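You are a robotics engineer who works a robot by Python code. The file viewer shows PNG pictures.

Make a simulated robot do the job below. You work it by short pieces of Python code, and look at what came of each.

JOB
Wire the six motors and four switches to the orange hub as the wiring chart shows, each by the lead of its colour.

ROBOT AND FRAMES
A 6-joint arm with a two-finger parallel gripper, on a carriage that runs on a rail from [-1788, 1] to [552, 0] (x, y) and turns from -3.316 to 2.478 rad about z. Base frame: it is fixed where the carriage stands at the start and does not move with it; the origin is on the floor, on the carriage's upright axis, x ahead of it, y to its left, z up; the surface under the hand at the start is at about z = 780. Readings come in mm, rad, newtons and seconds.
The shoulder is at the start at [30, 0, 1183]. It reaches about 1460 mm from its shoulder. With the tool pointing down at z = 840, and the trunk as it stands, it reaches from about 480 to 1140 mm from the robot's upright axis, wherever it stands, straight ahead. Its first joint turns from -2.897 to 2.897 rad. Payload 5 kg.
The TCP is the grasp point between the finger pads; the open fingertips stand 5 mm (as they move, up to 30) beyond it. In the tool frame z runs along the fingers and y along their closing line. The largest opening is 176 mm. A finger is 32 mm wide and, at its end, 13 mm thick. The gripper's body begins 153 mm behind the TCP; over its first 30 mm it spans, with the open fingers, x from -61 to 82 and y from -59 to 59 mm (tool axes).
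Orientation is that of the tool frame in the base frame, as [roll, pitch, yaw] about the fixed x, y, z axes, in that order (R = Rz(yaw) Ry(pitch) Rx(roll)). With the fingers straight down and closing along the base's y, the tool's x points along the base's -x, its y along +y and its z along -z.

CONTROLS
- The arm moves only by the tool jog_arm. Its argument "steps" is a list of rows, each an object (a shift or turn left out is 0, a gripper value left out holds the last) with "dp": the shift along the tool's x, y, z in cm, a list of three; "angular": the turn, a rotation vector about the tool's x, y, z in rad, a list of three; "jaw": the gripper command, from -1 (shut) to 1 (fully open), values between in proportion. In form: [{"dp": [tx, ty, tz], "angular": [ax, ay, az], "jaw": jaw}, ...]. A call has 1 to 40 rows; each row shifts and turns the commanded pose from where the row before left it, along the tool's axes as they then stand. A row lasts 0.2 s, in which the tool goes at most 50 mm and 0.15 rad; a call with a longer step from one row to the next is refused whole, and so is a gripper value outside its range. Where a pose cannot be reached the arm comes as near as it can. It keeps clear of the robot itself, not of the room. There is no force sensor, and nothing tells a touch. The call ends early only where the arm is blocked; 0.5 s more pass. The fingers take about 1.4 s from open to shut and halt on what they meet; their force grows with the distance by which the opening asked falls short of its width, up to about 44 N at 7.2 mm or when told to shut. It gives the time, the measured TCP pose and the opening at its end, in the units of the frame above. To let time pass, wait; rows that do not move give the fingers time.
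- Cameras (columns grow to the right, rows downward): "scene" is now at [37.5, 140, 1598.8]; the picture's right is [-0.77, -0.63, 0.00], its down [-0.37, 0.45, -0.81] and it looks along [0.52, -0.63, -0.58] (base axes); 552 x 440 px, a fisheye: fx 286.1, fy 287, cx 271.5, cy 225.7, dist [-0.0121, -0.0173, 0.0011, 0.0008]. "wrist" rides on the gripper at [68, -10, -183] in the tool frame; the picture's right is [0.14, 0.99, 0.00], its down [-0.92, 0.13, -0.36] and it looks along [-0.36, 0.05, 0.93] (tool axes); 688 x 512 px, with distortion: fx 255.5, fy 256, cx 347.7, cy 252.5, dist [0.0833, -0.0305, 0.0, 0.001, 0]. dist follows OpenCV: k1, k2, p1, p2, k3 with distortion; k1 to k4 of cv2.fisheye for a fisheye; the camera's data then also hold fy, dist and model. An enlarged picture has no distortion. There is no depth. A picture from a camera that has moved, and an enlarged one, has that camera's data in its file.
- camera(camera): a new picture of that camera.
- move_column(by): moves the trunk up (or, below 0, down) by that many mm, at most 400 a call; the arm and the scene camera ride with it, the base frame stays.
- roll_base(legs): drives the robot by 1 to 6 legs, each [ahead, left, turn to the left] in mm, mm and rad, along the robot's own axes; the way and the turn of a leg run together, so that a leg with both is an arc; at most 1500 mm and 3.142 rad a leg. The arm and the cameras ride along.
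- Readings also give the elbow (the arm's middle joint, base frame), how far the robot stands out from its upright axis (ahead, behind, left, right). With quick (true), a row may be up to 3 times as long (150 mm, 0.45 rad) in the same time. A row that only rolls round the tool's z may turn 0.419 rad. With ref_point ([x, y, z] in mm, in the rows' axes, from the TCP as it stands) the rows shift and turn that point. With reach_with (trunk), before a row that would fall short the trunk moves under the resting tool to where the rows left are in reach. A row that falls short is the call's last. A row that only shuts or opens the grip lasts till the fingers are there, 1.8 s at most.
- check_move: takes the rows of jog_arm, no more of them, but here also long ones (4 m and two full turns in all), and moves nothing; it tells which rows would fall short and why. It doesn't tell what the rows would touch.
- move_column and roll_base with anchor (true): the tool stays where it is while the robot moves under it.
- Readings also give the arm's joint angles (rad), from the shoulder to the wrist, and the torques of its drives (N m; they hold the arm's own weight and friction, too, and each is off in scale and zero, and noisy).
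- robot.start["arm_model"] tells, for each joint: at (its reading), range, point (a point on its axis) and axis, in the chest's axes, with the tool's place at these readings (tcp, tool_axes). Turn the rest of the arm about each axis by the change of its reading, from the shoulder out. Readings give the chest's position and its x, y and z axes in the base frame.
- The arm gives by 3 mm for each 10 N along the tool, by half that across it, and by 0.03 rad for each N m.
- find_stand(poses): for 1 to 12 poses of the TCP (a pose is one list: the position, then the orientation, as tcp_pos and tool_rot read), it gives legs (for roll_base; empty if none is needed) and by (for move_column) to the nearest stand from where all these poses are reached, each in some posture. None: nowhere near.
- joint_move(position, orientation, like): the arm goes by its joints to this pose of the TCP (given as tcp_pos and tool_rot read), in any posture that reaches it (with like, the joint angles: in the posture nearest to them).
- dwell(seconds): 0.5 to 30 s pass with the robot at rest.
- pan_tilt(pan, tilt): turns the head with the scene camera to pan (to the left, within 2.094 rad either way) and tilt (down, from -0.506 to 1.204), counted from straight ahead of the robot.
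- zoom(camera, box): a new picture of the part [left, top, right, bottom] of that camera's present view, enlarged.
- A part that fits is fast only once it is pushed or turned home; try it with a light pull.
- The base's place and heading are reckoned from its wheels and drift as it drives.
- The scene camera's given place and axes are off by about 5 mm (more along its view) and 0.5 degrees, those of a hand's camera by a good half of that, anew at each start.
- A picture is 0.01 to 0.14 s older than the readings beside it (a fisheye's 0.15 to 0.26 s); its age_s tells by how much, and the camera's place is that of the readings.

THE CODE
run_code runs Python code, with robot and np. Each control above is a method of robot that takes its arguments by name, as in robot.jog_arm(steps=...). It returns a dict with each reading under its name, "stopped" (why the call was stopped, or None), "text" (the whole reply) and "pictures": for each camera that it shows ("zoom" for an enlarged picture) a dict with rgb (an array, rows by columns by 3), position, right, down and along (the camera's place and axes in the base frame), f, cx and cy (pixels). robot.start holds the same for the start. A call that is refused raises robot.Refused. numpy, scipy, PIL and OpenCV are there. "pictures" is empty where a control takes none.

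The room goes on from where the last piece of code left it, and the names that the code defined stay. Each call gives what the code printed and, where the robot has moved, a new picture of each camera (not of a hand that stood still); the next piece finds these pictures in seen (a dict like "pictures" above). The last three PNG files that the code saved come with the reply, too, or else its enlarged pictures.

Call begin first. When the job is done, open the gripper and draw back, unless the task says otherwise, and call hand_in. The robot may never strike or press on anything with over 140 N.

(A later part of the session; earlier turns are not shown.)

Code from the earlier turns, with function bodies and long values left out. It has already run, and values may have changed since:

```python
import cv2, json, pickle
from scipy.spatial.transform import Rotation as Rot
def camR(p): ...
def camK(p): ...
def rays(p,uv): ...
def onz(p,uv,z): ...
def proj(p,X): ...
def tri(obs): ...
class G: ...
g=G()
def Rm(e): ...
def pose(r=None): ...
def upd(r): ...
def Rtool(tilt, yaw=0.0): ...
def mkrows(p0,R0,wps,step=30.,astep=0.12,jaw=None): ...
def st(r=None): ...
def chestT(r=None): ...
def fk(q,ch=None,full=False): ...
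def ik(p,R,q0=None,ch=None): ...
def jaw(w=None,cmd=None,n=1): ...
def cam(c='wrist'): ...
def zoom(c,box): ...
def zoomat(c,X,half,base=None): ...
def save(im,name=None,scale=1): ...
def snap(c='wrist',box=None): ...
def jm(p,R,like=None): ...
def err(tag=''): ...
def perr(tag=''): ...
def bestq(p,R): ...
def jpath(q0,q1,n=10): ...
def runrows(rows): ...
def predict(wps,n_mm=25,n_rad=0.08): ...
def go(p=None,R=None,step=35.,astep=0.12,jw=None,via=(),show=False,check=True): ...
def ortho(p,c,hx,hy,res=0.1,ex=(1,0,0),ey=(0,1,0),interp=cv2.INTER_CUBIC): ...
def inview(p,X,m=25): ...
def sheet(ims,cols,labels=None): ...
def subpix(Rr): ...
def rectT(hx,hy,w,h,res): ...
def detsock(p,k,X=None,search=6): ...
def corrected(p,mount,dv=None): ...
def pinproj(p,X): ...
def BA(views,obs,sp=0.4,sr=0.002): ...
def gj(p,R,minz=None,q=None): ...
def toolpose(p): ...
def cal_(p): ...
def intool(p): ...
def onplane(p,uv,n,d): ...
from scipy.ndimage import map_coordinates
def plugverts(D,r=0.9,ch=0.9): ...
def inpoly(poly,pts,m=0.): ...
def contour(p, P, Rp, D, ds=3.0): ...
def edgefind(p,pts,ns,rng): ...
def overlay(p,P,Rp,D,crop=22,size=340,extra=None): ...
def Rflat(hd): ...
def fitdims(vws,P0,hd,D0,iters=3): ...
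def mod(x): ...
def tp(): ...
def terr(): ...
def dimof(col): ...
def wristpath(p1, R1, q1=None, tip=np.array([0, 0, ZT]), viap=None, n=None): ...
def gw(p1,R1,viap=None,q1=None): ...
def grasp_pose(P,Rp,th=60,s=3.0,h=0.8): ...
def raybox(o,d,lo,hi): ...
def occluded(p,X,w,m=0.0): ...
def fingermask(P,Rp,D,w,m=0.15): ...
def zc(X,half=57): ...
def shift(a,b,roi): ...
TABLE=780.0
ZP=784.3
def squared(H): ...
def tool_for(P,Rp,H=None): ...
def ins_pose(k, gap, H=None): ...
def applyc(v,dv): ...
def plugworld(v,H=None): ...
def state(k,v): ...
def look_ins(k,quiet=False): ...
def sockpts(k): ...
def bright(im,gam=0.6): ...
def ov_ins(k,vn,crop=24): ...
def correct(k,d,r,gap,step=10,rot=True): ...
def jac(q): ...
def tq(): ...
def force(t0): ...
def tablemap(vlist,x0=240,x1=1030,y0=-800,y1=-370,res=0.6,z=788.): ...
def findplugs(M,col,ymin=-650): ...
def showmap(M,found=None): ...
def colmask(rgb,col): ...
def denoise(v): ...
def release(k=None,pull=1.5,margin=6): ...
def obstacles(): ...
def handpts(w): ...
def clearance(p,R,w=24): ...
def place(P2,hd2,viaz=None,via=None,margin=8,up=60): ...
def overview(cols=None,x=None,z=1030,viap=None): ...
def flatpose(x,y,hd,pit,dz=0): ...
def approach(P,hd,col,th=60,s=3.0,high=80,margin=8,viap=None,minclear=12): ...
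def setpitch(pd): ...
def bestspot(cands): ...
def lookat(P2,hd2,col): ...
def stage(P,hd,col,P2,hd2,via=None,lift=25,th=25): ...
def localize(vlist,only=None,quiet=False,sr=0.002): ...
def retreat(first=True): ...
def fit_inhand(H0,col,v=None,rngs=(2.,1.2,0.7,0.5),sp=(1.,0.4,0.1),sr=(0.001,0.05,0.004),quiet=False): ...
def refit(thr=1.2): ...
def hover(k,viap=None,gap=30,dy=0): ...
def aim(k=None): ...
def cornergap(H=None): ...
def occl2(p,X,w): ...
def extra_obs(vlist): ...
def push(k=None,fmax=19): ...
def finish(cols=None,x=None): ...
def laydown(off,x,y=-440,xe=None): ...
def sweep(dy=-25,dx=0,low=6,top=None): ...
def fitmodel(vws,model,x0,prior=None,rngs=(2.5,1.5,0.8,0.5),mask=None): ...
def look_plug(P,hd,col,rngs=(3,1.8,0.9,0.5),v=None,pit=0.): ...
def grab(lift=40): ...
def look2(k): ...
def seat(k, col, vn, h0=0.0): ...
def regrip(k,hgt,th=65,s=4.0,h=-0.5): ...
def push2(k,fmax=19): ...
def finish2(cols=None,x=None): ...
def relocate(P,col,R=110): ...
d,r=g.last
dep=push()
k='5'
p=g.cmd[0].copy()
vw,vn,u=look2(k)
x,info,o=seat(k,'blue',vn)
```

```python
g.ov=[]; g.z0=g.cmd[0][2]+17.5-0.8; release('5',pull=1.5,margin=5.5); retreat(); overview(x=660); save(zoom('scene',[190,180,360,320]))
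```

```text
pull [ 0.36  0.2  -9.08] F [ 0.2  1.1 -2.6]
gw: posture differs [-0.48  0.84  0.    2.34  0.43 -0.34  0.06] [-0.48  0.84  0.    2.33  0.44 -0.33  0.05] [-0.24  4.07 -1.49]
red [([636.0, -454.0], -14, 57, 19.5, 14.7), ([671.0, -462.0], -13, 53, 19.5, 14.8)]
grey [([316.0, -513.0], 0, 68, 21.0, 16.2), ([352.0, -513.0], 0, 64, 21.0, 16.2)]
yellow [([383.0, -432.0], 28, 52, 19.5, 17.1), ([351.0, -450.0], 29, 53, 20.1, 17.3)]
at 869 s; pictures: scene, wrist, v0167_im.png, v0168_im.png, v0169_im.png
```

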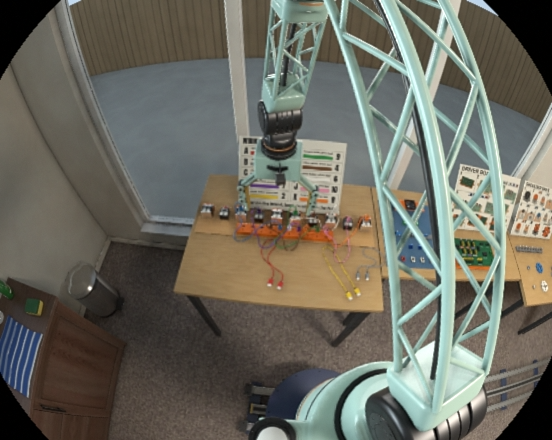

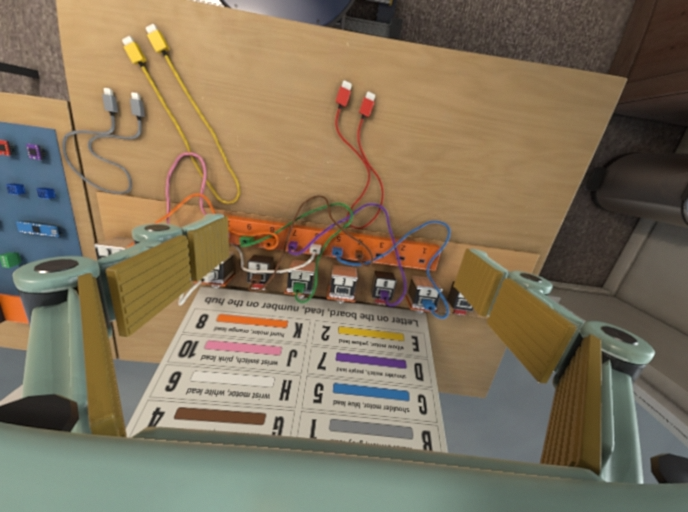

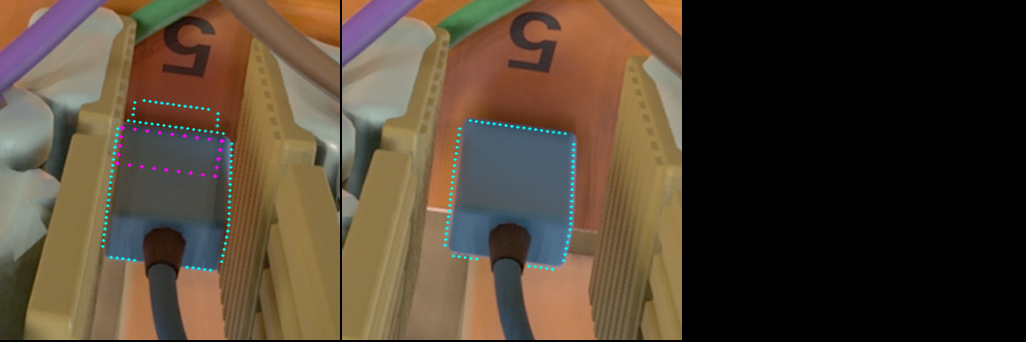

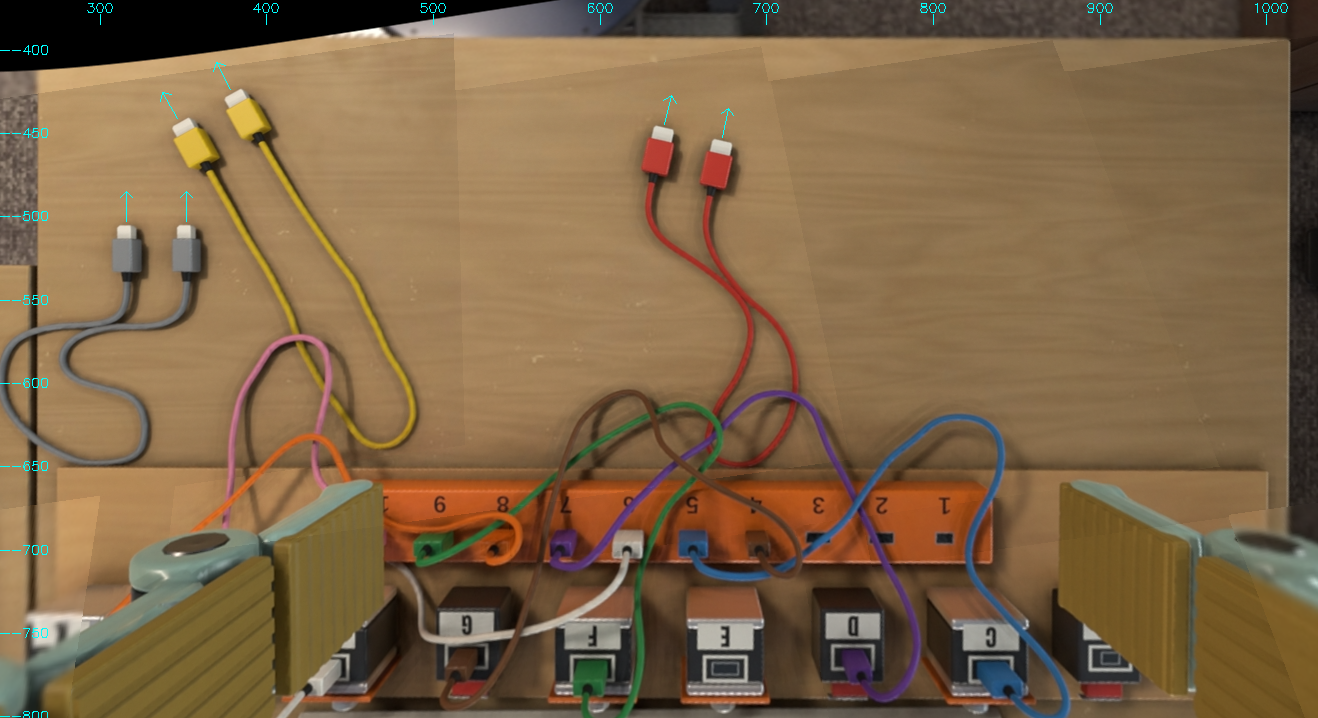

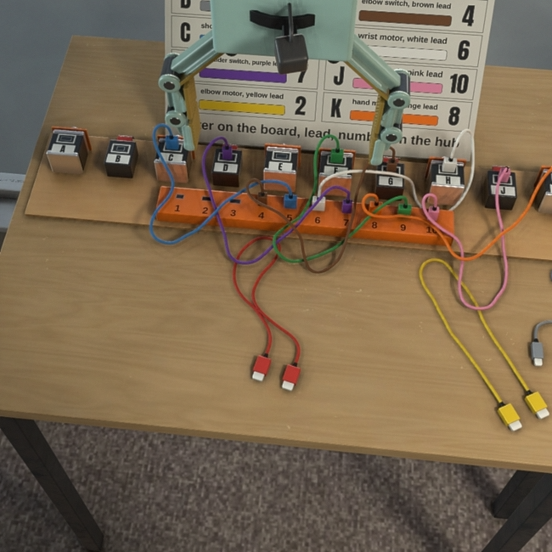

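```python
bestspot([([383,-432],28),([351,-450],29)])
approach(np.array([383,-432,ZP]),28,'yellow',s=3.0,minclear=15,viap=[[450,-520,1000]]); grab()
p,R=g.cmd
go([420,-440,900],step=12); go([420,-440,1000],step=15); go([400,-450,1130],step=15); go([400,-470,1300],step=18); upd(robot.dwell(seconds=1.5)); st()
save(sheet(g.ov,5)); save(zoom('scene',[260,90,450,320]))
```

```text
[383, -432] 28 (102, 29, 'plug10')
[351, -450] 29 (88, 28, 'plug10')
clearance (102, 29, 'plug10')
plug [ 380.65 -433.04   29.31    0.  ] inl 1.00 n 158
plug [ 382.37 -433.17   29.29    0.  ] inl 1.00 n 157
plug [ 383.57 -434.65   29.18    0.  ] inl 0.99 n 156
plug [ 382.22 -434.42   29.26    0.  ] inl 1.00 n 156
in tool [-4.51 -0.1  41.85] want [-4.34 -0.05 42.2 ] dtq [-0.48  1.38 -0.56 -0.01 -0.05  0.08]
width 15.8 15.8
inhand d [-0.06 -0.33 -0.04  0.01 -0.31  0.05] inl 1.00 n 76
inhand d [ 0.01 -0.   -0.04  0.01  0.02  0.03] inl 1.00 n 76
inhand d [ 1.21 -0.05  0.   -0.   -3.33 -0.17] inl 0.79 n 33
Traceback (most recent call last):
  File "code86", line 3, in <module>
    approach(np.array([383,-432,ZP]),28,'yellow',s=3.0,minclear=15,viap=[[450,-520,1000]]); grab()
                                                                                            ~~~~^^
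  File "code65", line 22, in grab
    if abs(g.r['width']-D['W'])>1.0 or i2['n']<35: g.ov.append(o2); save(sheet(g.ov,5)); save(v); raise RuntimeError('lost it, width %s'%g.r['width'])
                                                                                                  ^^^^^^^^^^^^^^^^^^^^^^^^^^^^^^^^^^^^^^^^^^^^^^^^^^^^
RuntimeError: lost it, width 5.2
at 881 s; pictures: scene, wrist, v0170_im.png, v0171_im.png
```

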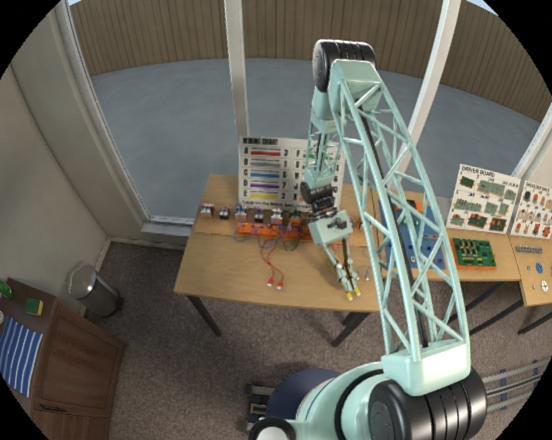

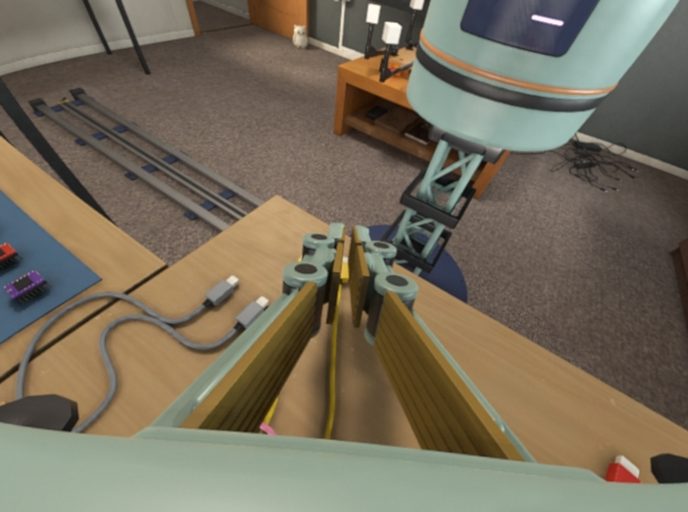

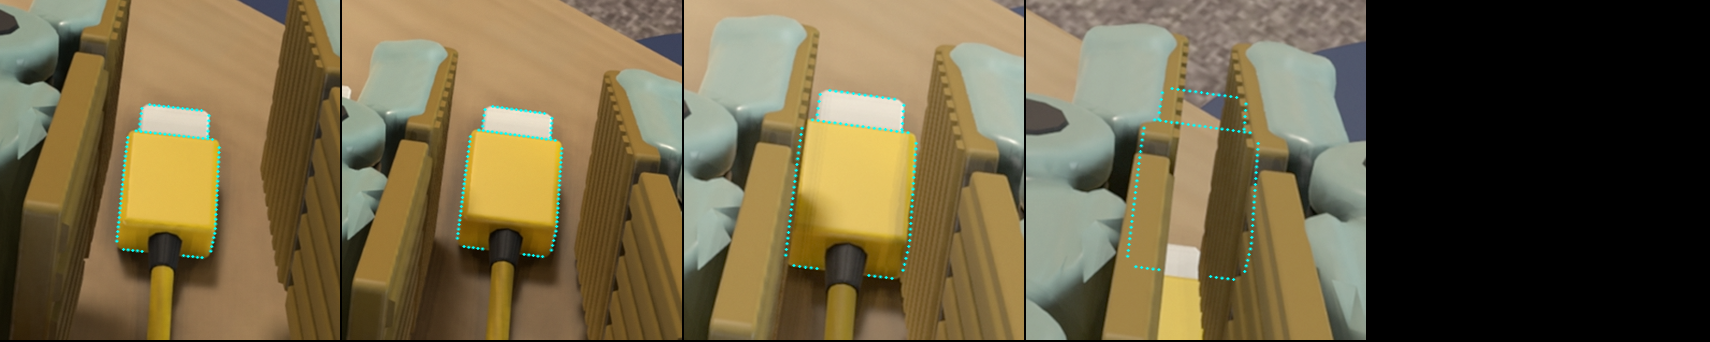

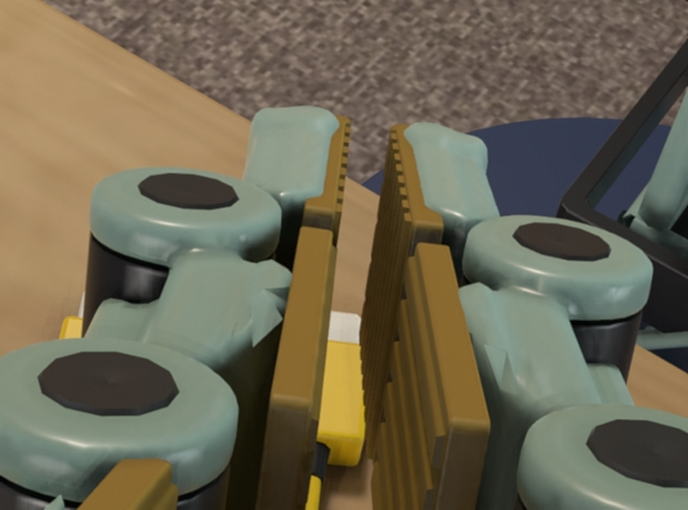

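```python
jaw(60); g.ov=[]; go(g.cmd[0]+[0,0,30]); gw(g.cmd[0]+[0,30,10],Rtool(25,28))
P,hd,info=relocate([383,-436],'yellow')
approach(P,hd,'yellow',th=25,s=2.0); grab()
go([420,-440,900],step=12); go([420,-440,1000],step=15); go([410,-450,1130],step=15); go([410,-480,1310],step=18); upd(robot.dwell(seconds=1.5)); st()
save(sheet(g.ov,5)); save(zoom('scene',[260,90,450,320]))
```

```text
plug [ 380.34 -432.13   29.52    0.  ] inl 1.00 n 165
clearance 60 (105, 29, 'plug10') 55 (132, 49, 'plug10')
clearance (280, 150, 'hub')
plug [ 381.58 -431.04   29.44    0.  ] inl 1.00 n 161
plug [ 382.15 -431.52   29.36    0.  ] inl 1.00 n 162
plug [ 382.   -431.57   29.47    0.  ] inl 1.00 n 162
plug [ 381.08 -431.68   29.44    0.  ] inl 1.00 n 161
in tool [ 1.73 -0.49 34.  ] want [ 1.86  0.01 33.6 ] dtq [ 0.41 -1.28  0.58 -0.16 -0.09  0.15]
width 15.9 15.9
inhand d [ 0.01 -0.08 -0.05  0.02  1.7  -0.  ] inl 0.99 n 86
inhand d [-0.01  0.   -0.05  0.01  0.03 -0.  ] inl 0.99 n 86
inhand d [ 0.06 -0.01  0.05 -0.   -0.36  0.07] inl 0.85 n 86
H [ 1.7   0.   34.19] pitch 25.9 corner gap -10.7
t 903.0 p [ 410.2 -478.3 1309.1] z [-0.21  0.37 -0.91] y [0.87 0.49 0.  ] w 15.9 q [-0.13  0.3   0.    2.13 -0.17  1.12 -0.28] trunk [-300.0, 50.0]
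at 903 s; pictures: scene, wrist, v0172_im.png, v0173_im.png
```

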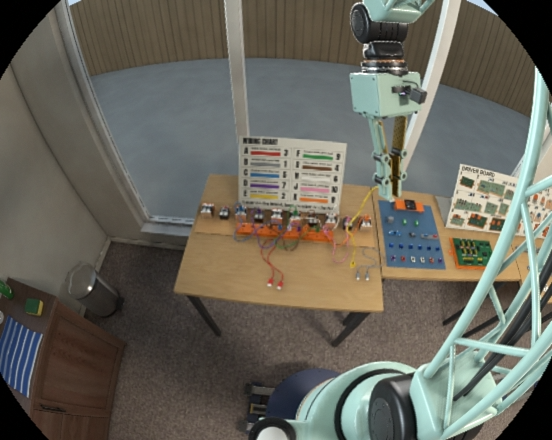

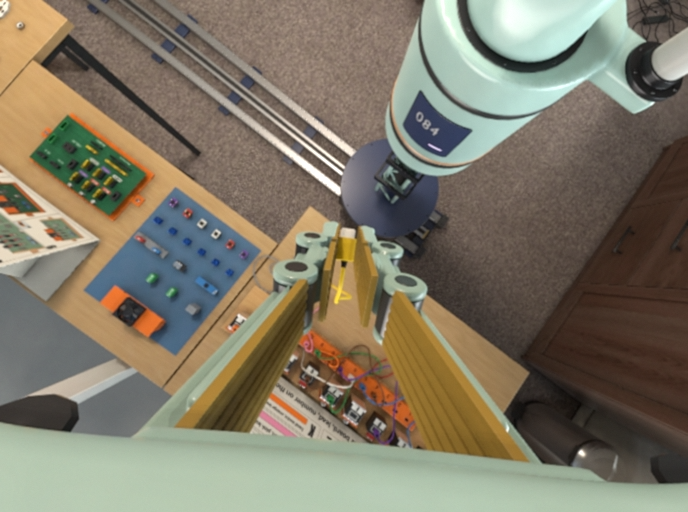

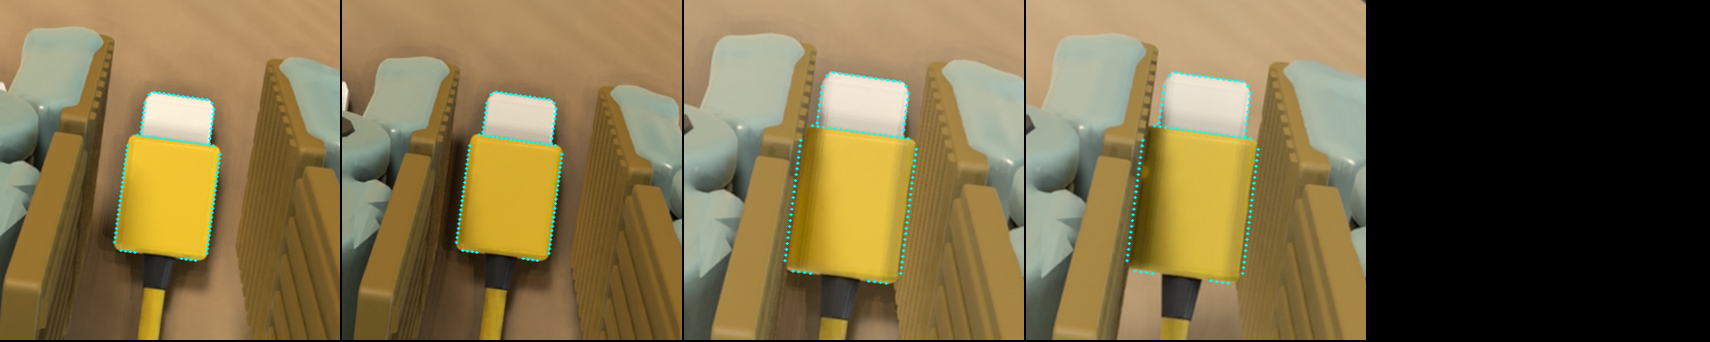

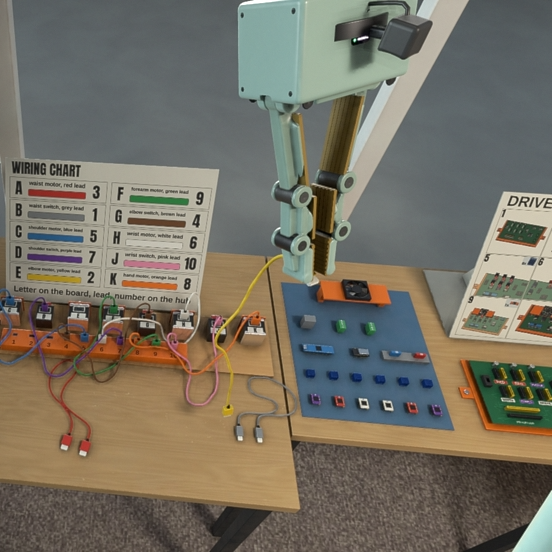

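```python
X,e=tri([(cal_(seen['wrist']),[338,297]),(seen['scene'],[353,266])]); off=X-pose()[0]; print(X,e,off)
Rz=Rot.from_euler('z',-29,degrees=True).as_matrix(); off=Rz@off
go([850-off[0],-455-off[1],1310],Rz@g.cmd[1],step=20,astep=0.04); upd(robot.dwell(seconds=1.5))
zt=TABLE+15-off[2]; xs=850-off[0]; ys=-455-off[1]; print(zt,xs,ys)
go([xs,ys,zt+8],step=14); go([xs,ys-25,zt-25],step=10); go([xs-5,ys-85,zt-95],step=12); go([xs-15,-565,zt-200],step=14)
save(zoom('scene',[170,150,340,320]))
go([805,-520,950],step=14); go([792,-470,870],step=14)
g.ov=[]; H3,v,o3,i3=fit_inhand(g.H,'yellow',sp=(0.5,0.3,0.1),sr=(0.001,0.15,0.004),rngs=(3,2,1,.5)); g.ov.append(o3); save(sheet(g.ov,1))
```

```text
[ 430.11 -513.03  929.14] [35.86056593163481, 35.86056593163476] [  19.91  -34.73 -379.96]
go err [-0.33  5.37 -0.9 ] [-4.3  0.5  8.3] mrad
1174.957714075955 849.4286112377505 -414.9707289861321
go err [-0.83  4.87 -1.76] [0.7 0.5 1.3] mrad
inhand d [-0.02  0.04 -0.02 -0.   -0.24 -0.  ] inl 0.99 n 86
at 925 s; pictures: scene, wrist, v0174_im.png, v0175_im.png
```

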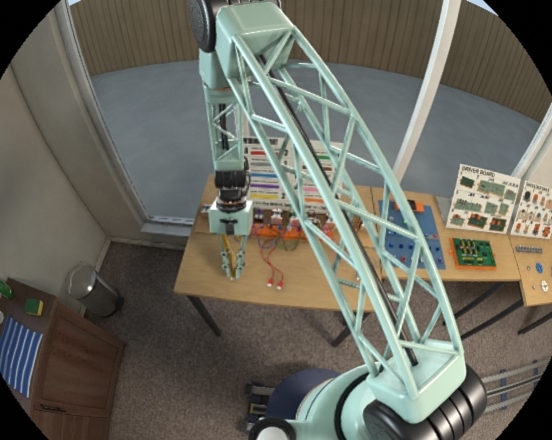

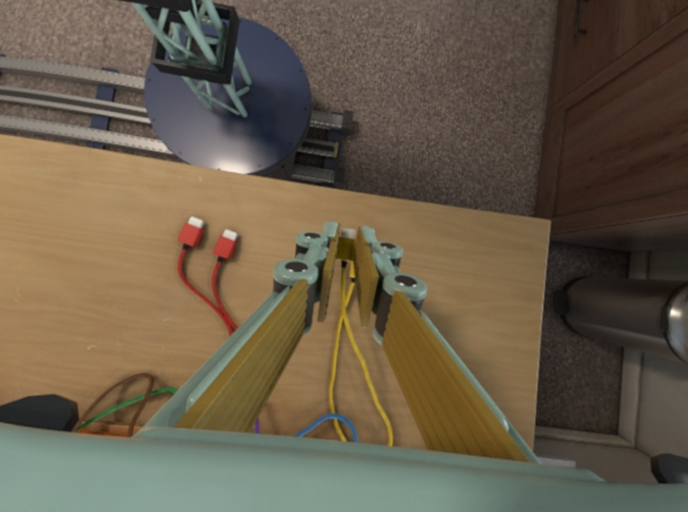

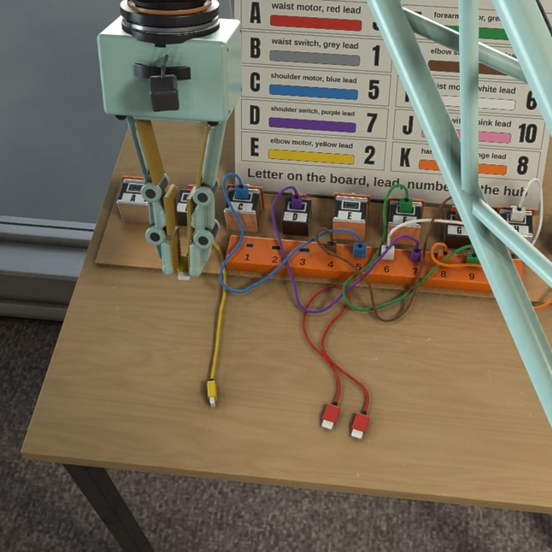

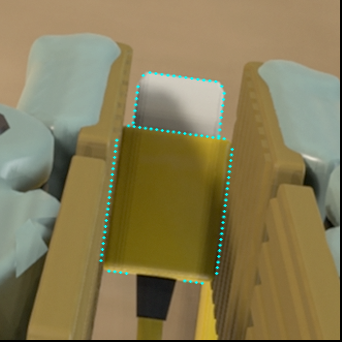

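```python
g.H=H3; place([752,-420],8,up=70); overview(['yellow','red'],x=720); save(zoom('scene',[170,190,320,320]))
```

```text
gw: posture differs [-0.59  1.07  0.    2.02  0.41  0.5   0.04] [-0.59  1.07  0.    2.01  0.41  0.5   0.05] [-1.38  3.19 -2.01]
yellow [([751.0, -419.0], 21, 46, 19.5, 16.9), ([801.0, -450.0], -73, 65, 20.1, 10.6)]
red [([638.0, -456.0], -14, 49, 19.1, 16.6), ([673.0, -463.0], -15, 54, 19.3, 16.0)]
at 935 s; pictures: scene, wrist, v0176_im.png, v0177_im.png
```

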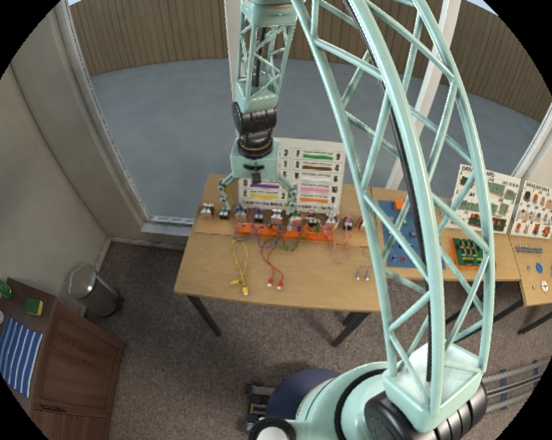

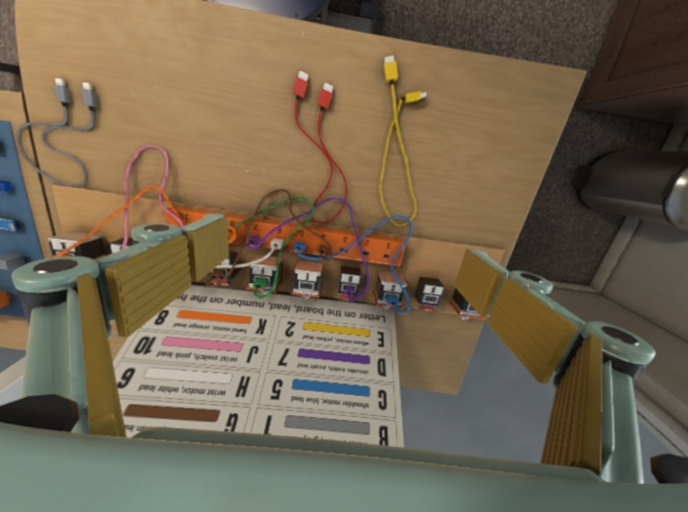

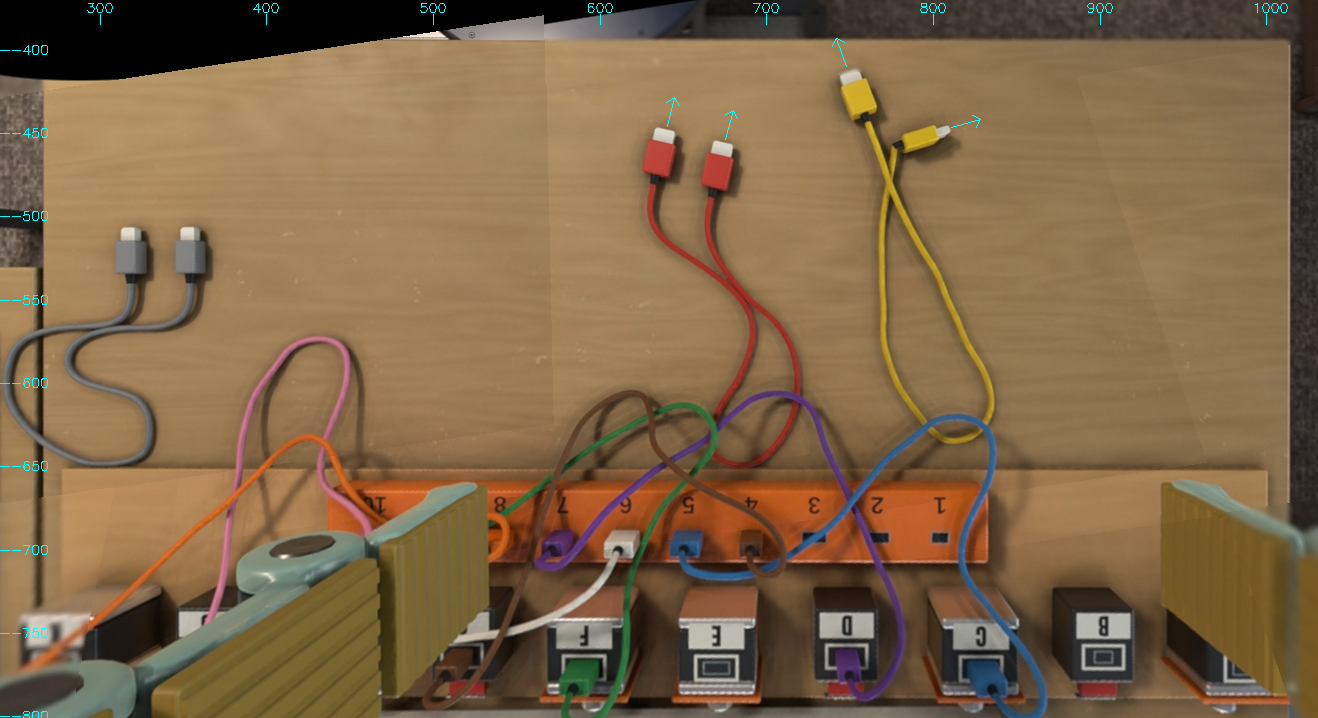

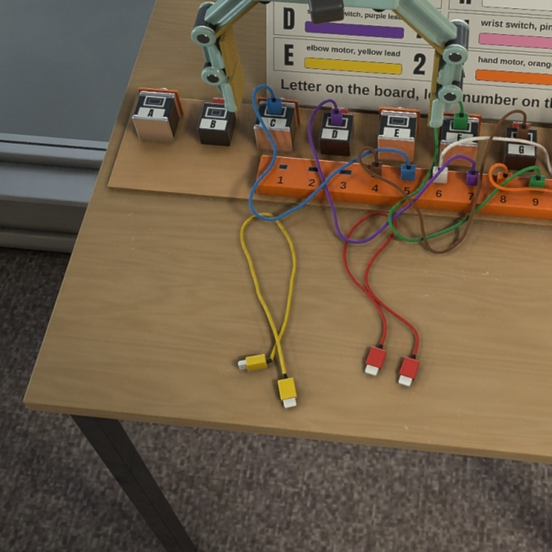

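```python
def held():
    if abs(g.r['width']-dimof(g.col)['W'])>1.0: raise RuntimeError('lost it, width %s'%g.r['width'])
_hover=hover
def hover(k,viap=None,gap=30,dy=0):
    p1,R1=ins_pose(k,gap); gw(p1+[0,dy,0],R1,viap=viap); held()
    if refit(): p1,R1=ins_pose(k,gap); go(p1+[0,dy,0],R1,check=False)
    d,r,vw,vn,u=look_ins(k); g.ov.append(ov_ins(k,vn,34)); g.last=(d,r); g.k=k; print('corner gap %.1f'%cornergap())
    save(sheet(g.ov[-5:],min(5,len(g.ov)))); save(bright(vw['rgb'],0.8))
approach(np.array([751,-419,ZP]),21,'yellow',s=4.0); grab()
hover('2',viap=[[770,-500,900],[770,-620,930]],gap=65); save(zoom('scene',[170,190,320,320]))
```

```text
clearance (101, 37, 'hub')
go err [ 0.14  3.06 -2.66] [2.  2.7 6.8] mrad
plug [ 750.77 -418.72   18.95   10.29] inl 1.00 n 148
go err [-0.21  3.59 -2.16] [-1.3  3.1  6.2] mrad
plug [ 752.4  -418.97   19.08   10.29] inl 1.00 n 147
plug [ 750.52 -418.58   18.99   10.29] inl 0.99 n 146
touching? [-0.87  2.31 -1.92  0.41 -1.78 -0.04]
plug [ 752.38 -420.2    18.97   10.29] inl 0.99 n 146
in tool [-5.5  -0.01 40.54] want [-4.9   0.02 41.37] dtq [-0.87  2.31 -1.92  0.41 -1.78 -0.04]
width 15.7 15.7
inhand d [-0.25  0.23 -0.02 -0.01  0.01  0.15] inl 0.99 n 71
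inhand d [ 0.02 -0.01 -0.01 -0.    0.07  0.03] inl 1.00 n 71
inhand d [ 0.02 -0.11 -0.   -0.01  0.65  0.16] inl 1.00 n 72
H [-5.7  -0.27 40.51] pitch 70.7 corner gap 3.4
inhand d [ 0.12  0.2  -0.01 -0.01 -1.61  0.03] inl 1.00 n 69
plug moved in hand; H [-5.62 -0.15 40.36] pitch 69.8
loc ['1', 'B', 'E', '1', 'L1', 'L2', 'L3', 'L4', 'LB', 'LE'] [ 0.25 -0.13  0.27] [-1.4  1.5 -0.3] chi2 8.4
2 tip off [ 1.41  2.38 64.31] rot mrad [-5.5 -1.6  1.6]
corner gap 2.9
at 952 s; pictures: scene, wrist, v0178_im.png, v0179_im.png, v0180_im.png
```

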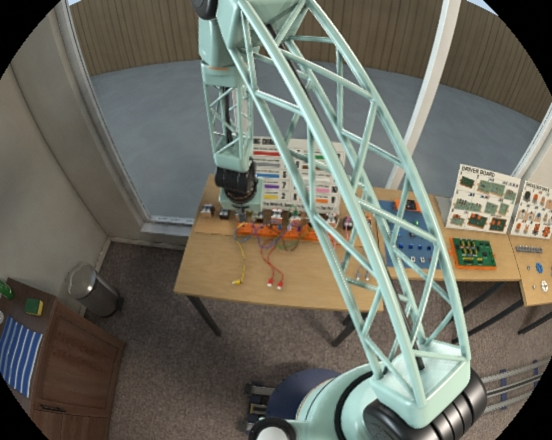

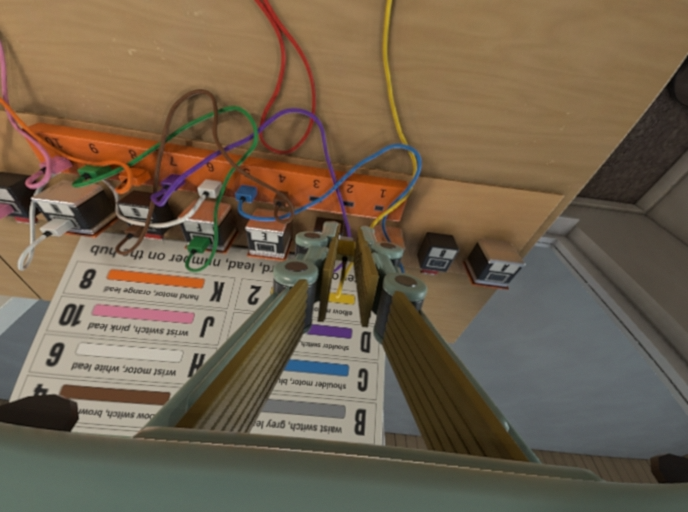

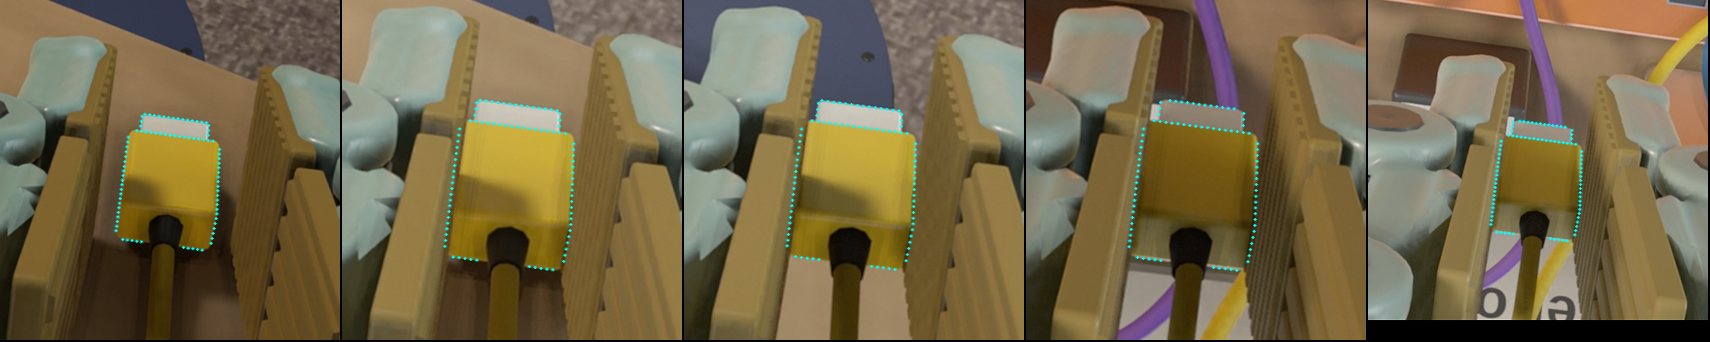

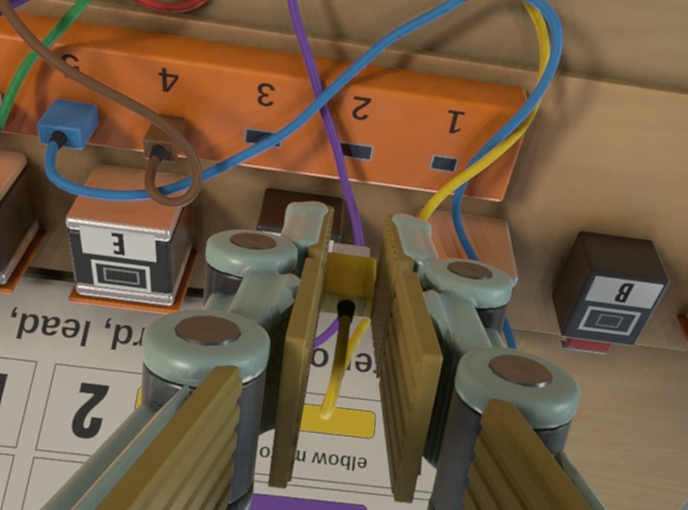

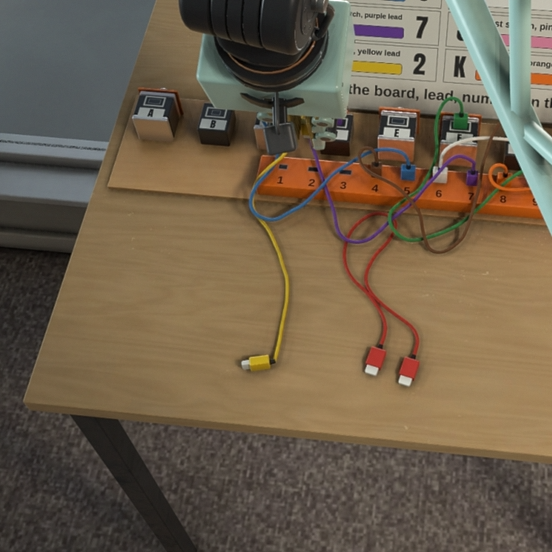

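```python
dA,rA,vA,vnA,u=look_ins('2',quiet=True)
c0=g.cmd[0].copy(); go(c0+[45,0,0],step=12,check=False); dB,rB,vB,vnB,u=look_ins('2',quiet=True)
def cablepts(v,col):
    mk=colmask(v['rgb'],col).astype(np.uint8); dt=cv2.distanceTransform(mk,cv2.DIST_L2,3); return mk,dt
def sweepvol(va,vb,col,x0,x1,ys):
    ma,da=cablepts(va,col); mb,db=cablepts(vb,col)
    for y in ys:
        XX,ZZ=np.meshgrid(np.arange(x0,x1,0.5),np.arange(800,890,0.5)); X=np.c_[XX.ravel(),np.full(XX.size,y),ZZ.ravel()]
        s=np.ones(len(X))
        for v,dt in((va,da),(vb,db)):
            U=pinproj(v,X); s*=map_coordinates(dt,[U[:,1],U[:,0]],order=1)
        i=np.argmax(s); print(col,X[i],round(s[i],1))
sweepvol(vA,vB,'purple',730,800,[-650,-665,-680,-695])
save(sheet([bright(vA['rgb'],.8),bright(vB['rgb'],.8)],2))
```

```text
purple [ 740.5 -650.   804.5] 15.6
purple [ 750.5 -665.   818.5] 6.9
purple [ 757.  -680.   819.5] 15.5
purple [ 762.  -695.   821.5] 14.6
at 953 s; pictures: scene, wrist, v0181_im.png
```

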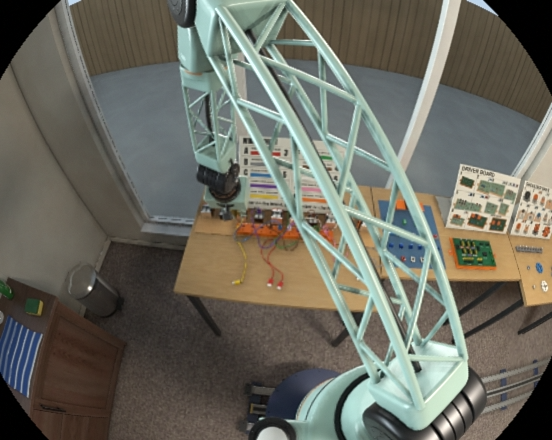

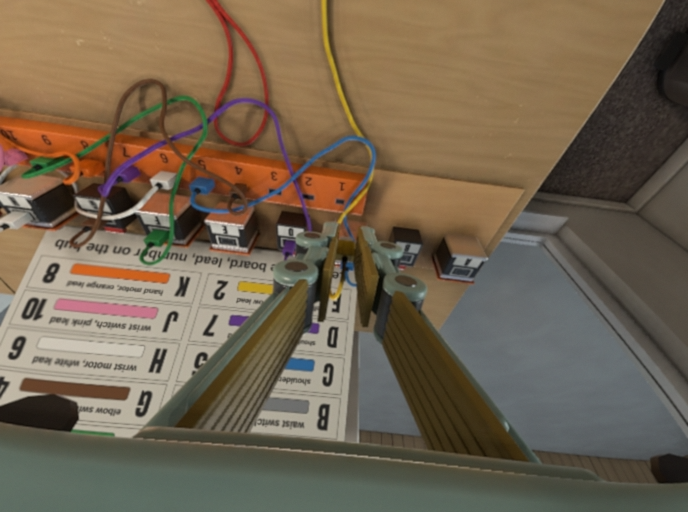

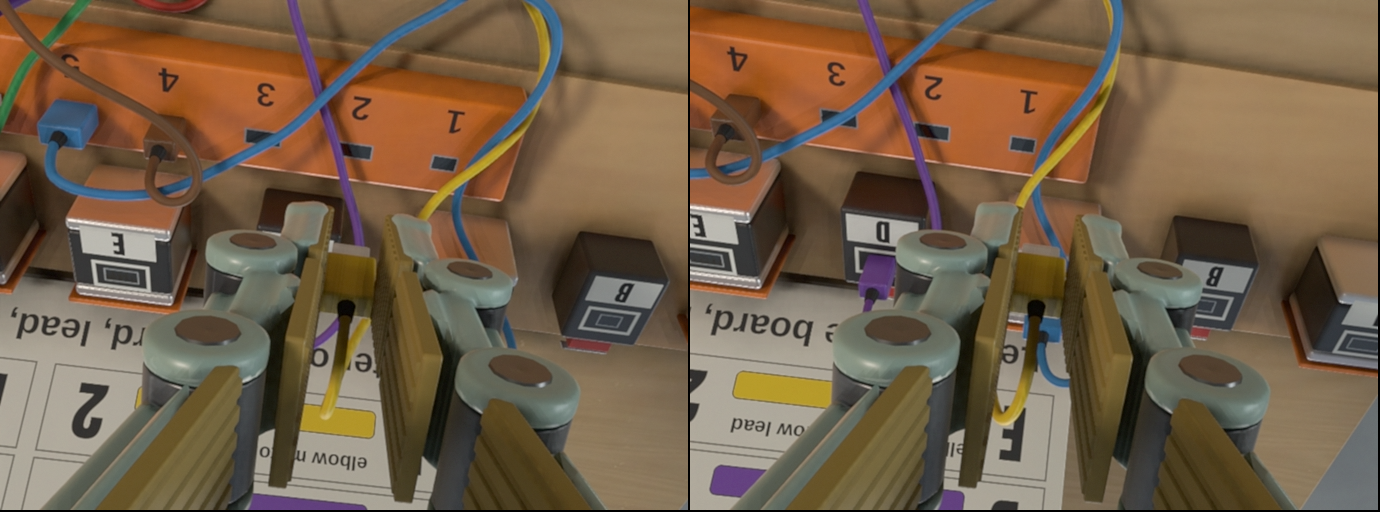

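```python
bias=(dA+dB-[45,0,0])/2-[0,0,65]; print(dA,dB,bias)
def path(k,pts,bias,step=6):
    for dx,dy,gap in pts:
        p1,R1=ins_pose(k,gap); go(p1+[dx,dy,0]-bias,R1,step=step,check=False)
def check(k=None):
    k=k or g.k; g.ov=[]; held(); refit(); d,r,vw,vn,u=look_ins(k); g.ov.append(ov_ins(k,vn,34)); g.last=(d,r); print('corner gap %.1f'%cornergap())
    save(sheet(g.ov,len(g.ov))); save(bright(vw['rgb'],0.8))
path('2',[(27,-22,60),(27,-22,10)],bias,12); d,r,vw,vn,u=look_ins('2'); bias=0.5*bias+0.5*(d-[27,-22,10]+bias); print(bias); save(bright(vw['rgb'],0.8))
t0=tq(); path('2',[(27,-22,-5),(-14,-22,-5)],bias); print(force(t0))
path('2',[(-14,-22,2.5),(-14,0,2.5),(0,0,2.5)],bias); check()
```

```text
[ 1.41  2.37 64.3 ] [46.23  1.76 65.86] [1.32 2.07 0.08]
loc ['1', 'B', '1', 'L1', 'L2', 'L3', 'L4', 'LB'] [-0.13 -1.52 -0.83] [-1.4  0.6 -2.9] chi2 13.1
2 tip off [ 27.61 -21.58   9.88] rot mrad [-4.7 -1.5  0.3]
[1.62 2.28 0.02]
[-0.32 -0.42 -0.36]
inhand d [-0.05 -0.   -0.02  0.01  0.03 -0.01] inl 1.00 n 69
loc ['E', 'L1', 'L4', 'LB', 'LE', 'L1'] [-0.75 -0.03 -0.12] [-1.5  0.8 -0.4] chi2 3.9
2 tip off [-1.28  0.54  2.1 ] rot mrad [-4.1 -1.   1.8]
corner gap 2.9
at 961 s; pictures: scene, wrist, v0182_im.png, v0183_im.png, v0184_im.png
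```

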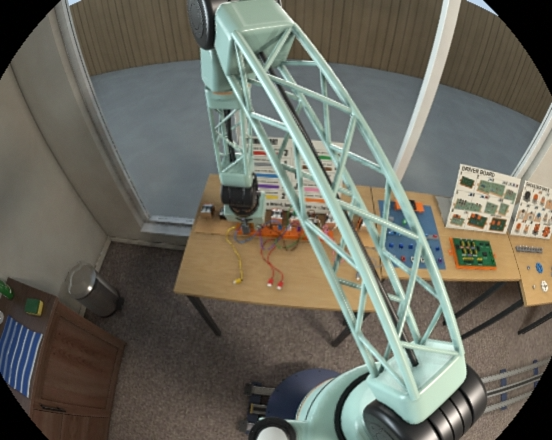

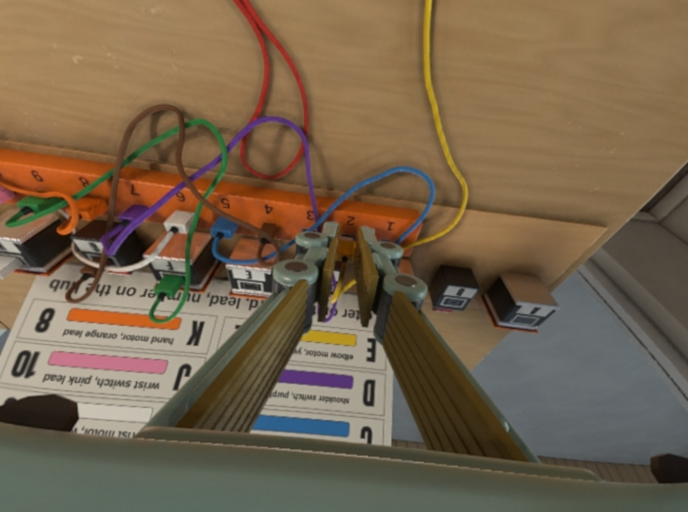

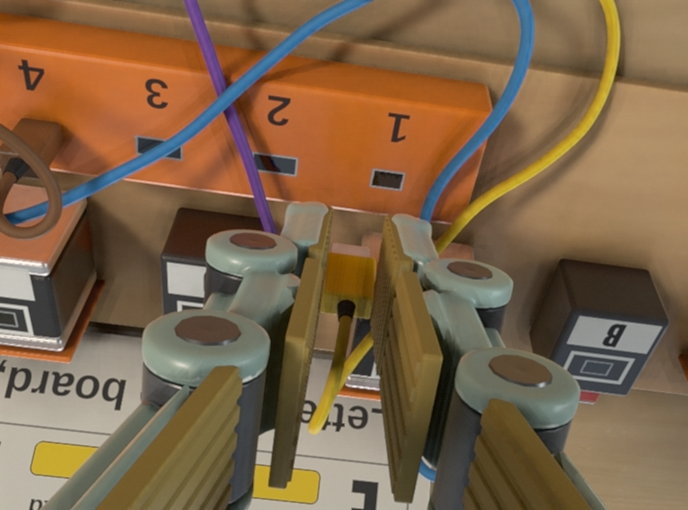

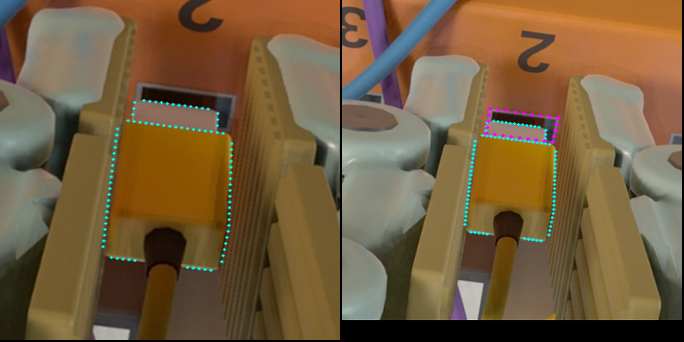

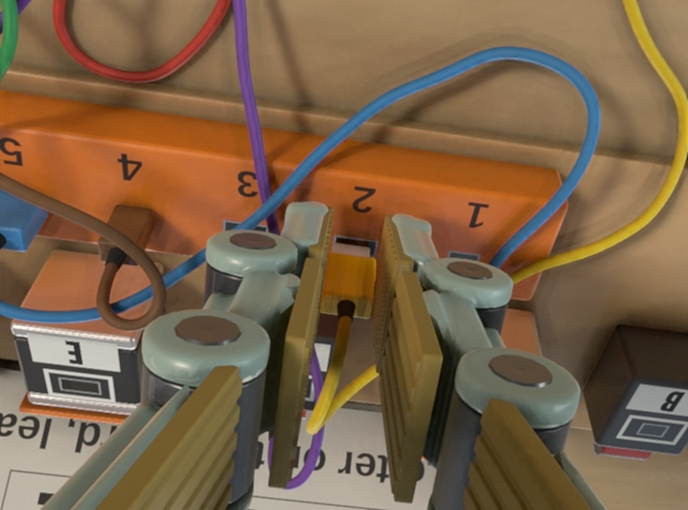

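```python
_ov2=overview
def overview(cols=None,x=None,z=1030,viap=None):
    f=_ov2(cols,x,z,viap); p,R=g.cmd; jm(p+[0,0,3],R,like=g.r['joint angles']); return f
d,r=g.last; g.last=(np.r_[1.4*d[:2],d[2]],r)
finish(['yellow','red'],x=720); perr(); save(zoom('scene',[170,190,320,320]))
```

```text
loc ['E', 'L1', 'L4', 'LB', 'LE', 'L1'] [-1.16  0.24 -1.25] [-1.5  0.1 -0.4] chi2 10.1
2 tip off [-0.33 -0.24  2.21] rot mrad [-2.9 -2.2  2. ]
-2 [ 0.31 -0.09 -1.12] eff -1.04 F [-1.4  1.8  1.5] ['E', 'L4', 'LB', 'LE', 'L1']
-5 [ 0.45 -0.22 -2.44] eff -2.23 F [-1.   2.8  5.5] ['E', 'L4', 'LE']
-8 [ 0.38 -0.02 -3.19] eff -3.17 F [-1.3  3.9 10.6] ['E', 'L4', 'LE']
-11 [ 0.38  0.26 -6.86] eff -7.10 F [-0.6  2.7  7. ] ['E', 'L4', 'LE']
-13.5 [ 0.25 -0.01 -8.01] eff -8.00 F [-1.6  3.6 11.5] ['E', 'L4', 'LE']
-15.5 [ 0.22 -0.23 -8.14] eff -7.93 F [-1.7  2.  14.3] ['L4', 'LE']
-17.5 [ 0.32 -0.47 -8.52] eff -8.09 F [-2.1  2.9 22.6] ['E', 'L4', 'LE']
pull [ 1.12 -0.93 -9.24] F [-0.4 -1.4 -4.2]
gw: posture differs [-0.65  0.85  0.    2.21  0.84 -0.25 -0.2 ] [-0.64  0.85  0.    2.2   0.85 -0.24 -0.21] [ 1.42  3.67 -0.73]
red [([637.0, -456.0], -14, 52, 19.4, 16.4), ([672.0, -464.0], -14, 50, 19.5, 16.2)]
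 err [ 0.1 -1.1 -0.4] [-0.4 -4.6  3.1] mrad
at 979 s; pictures: scene, wrist, v0185_im.png, v0186_im.png, v0187_im.png
```

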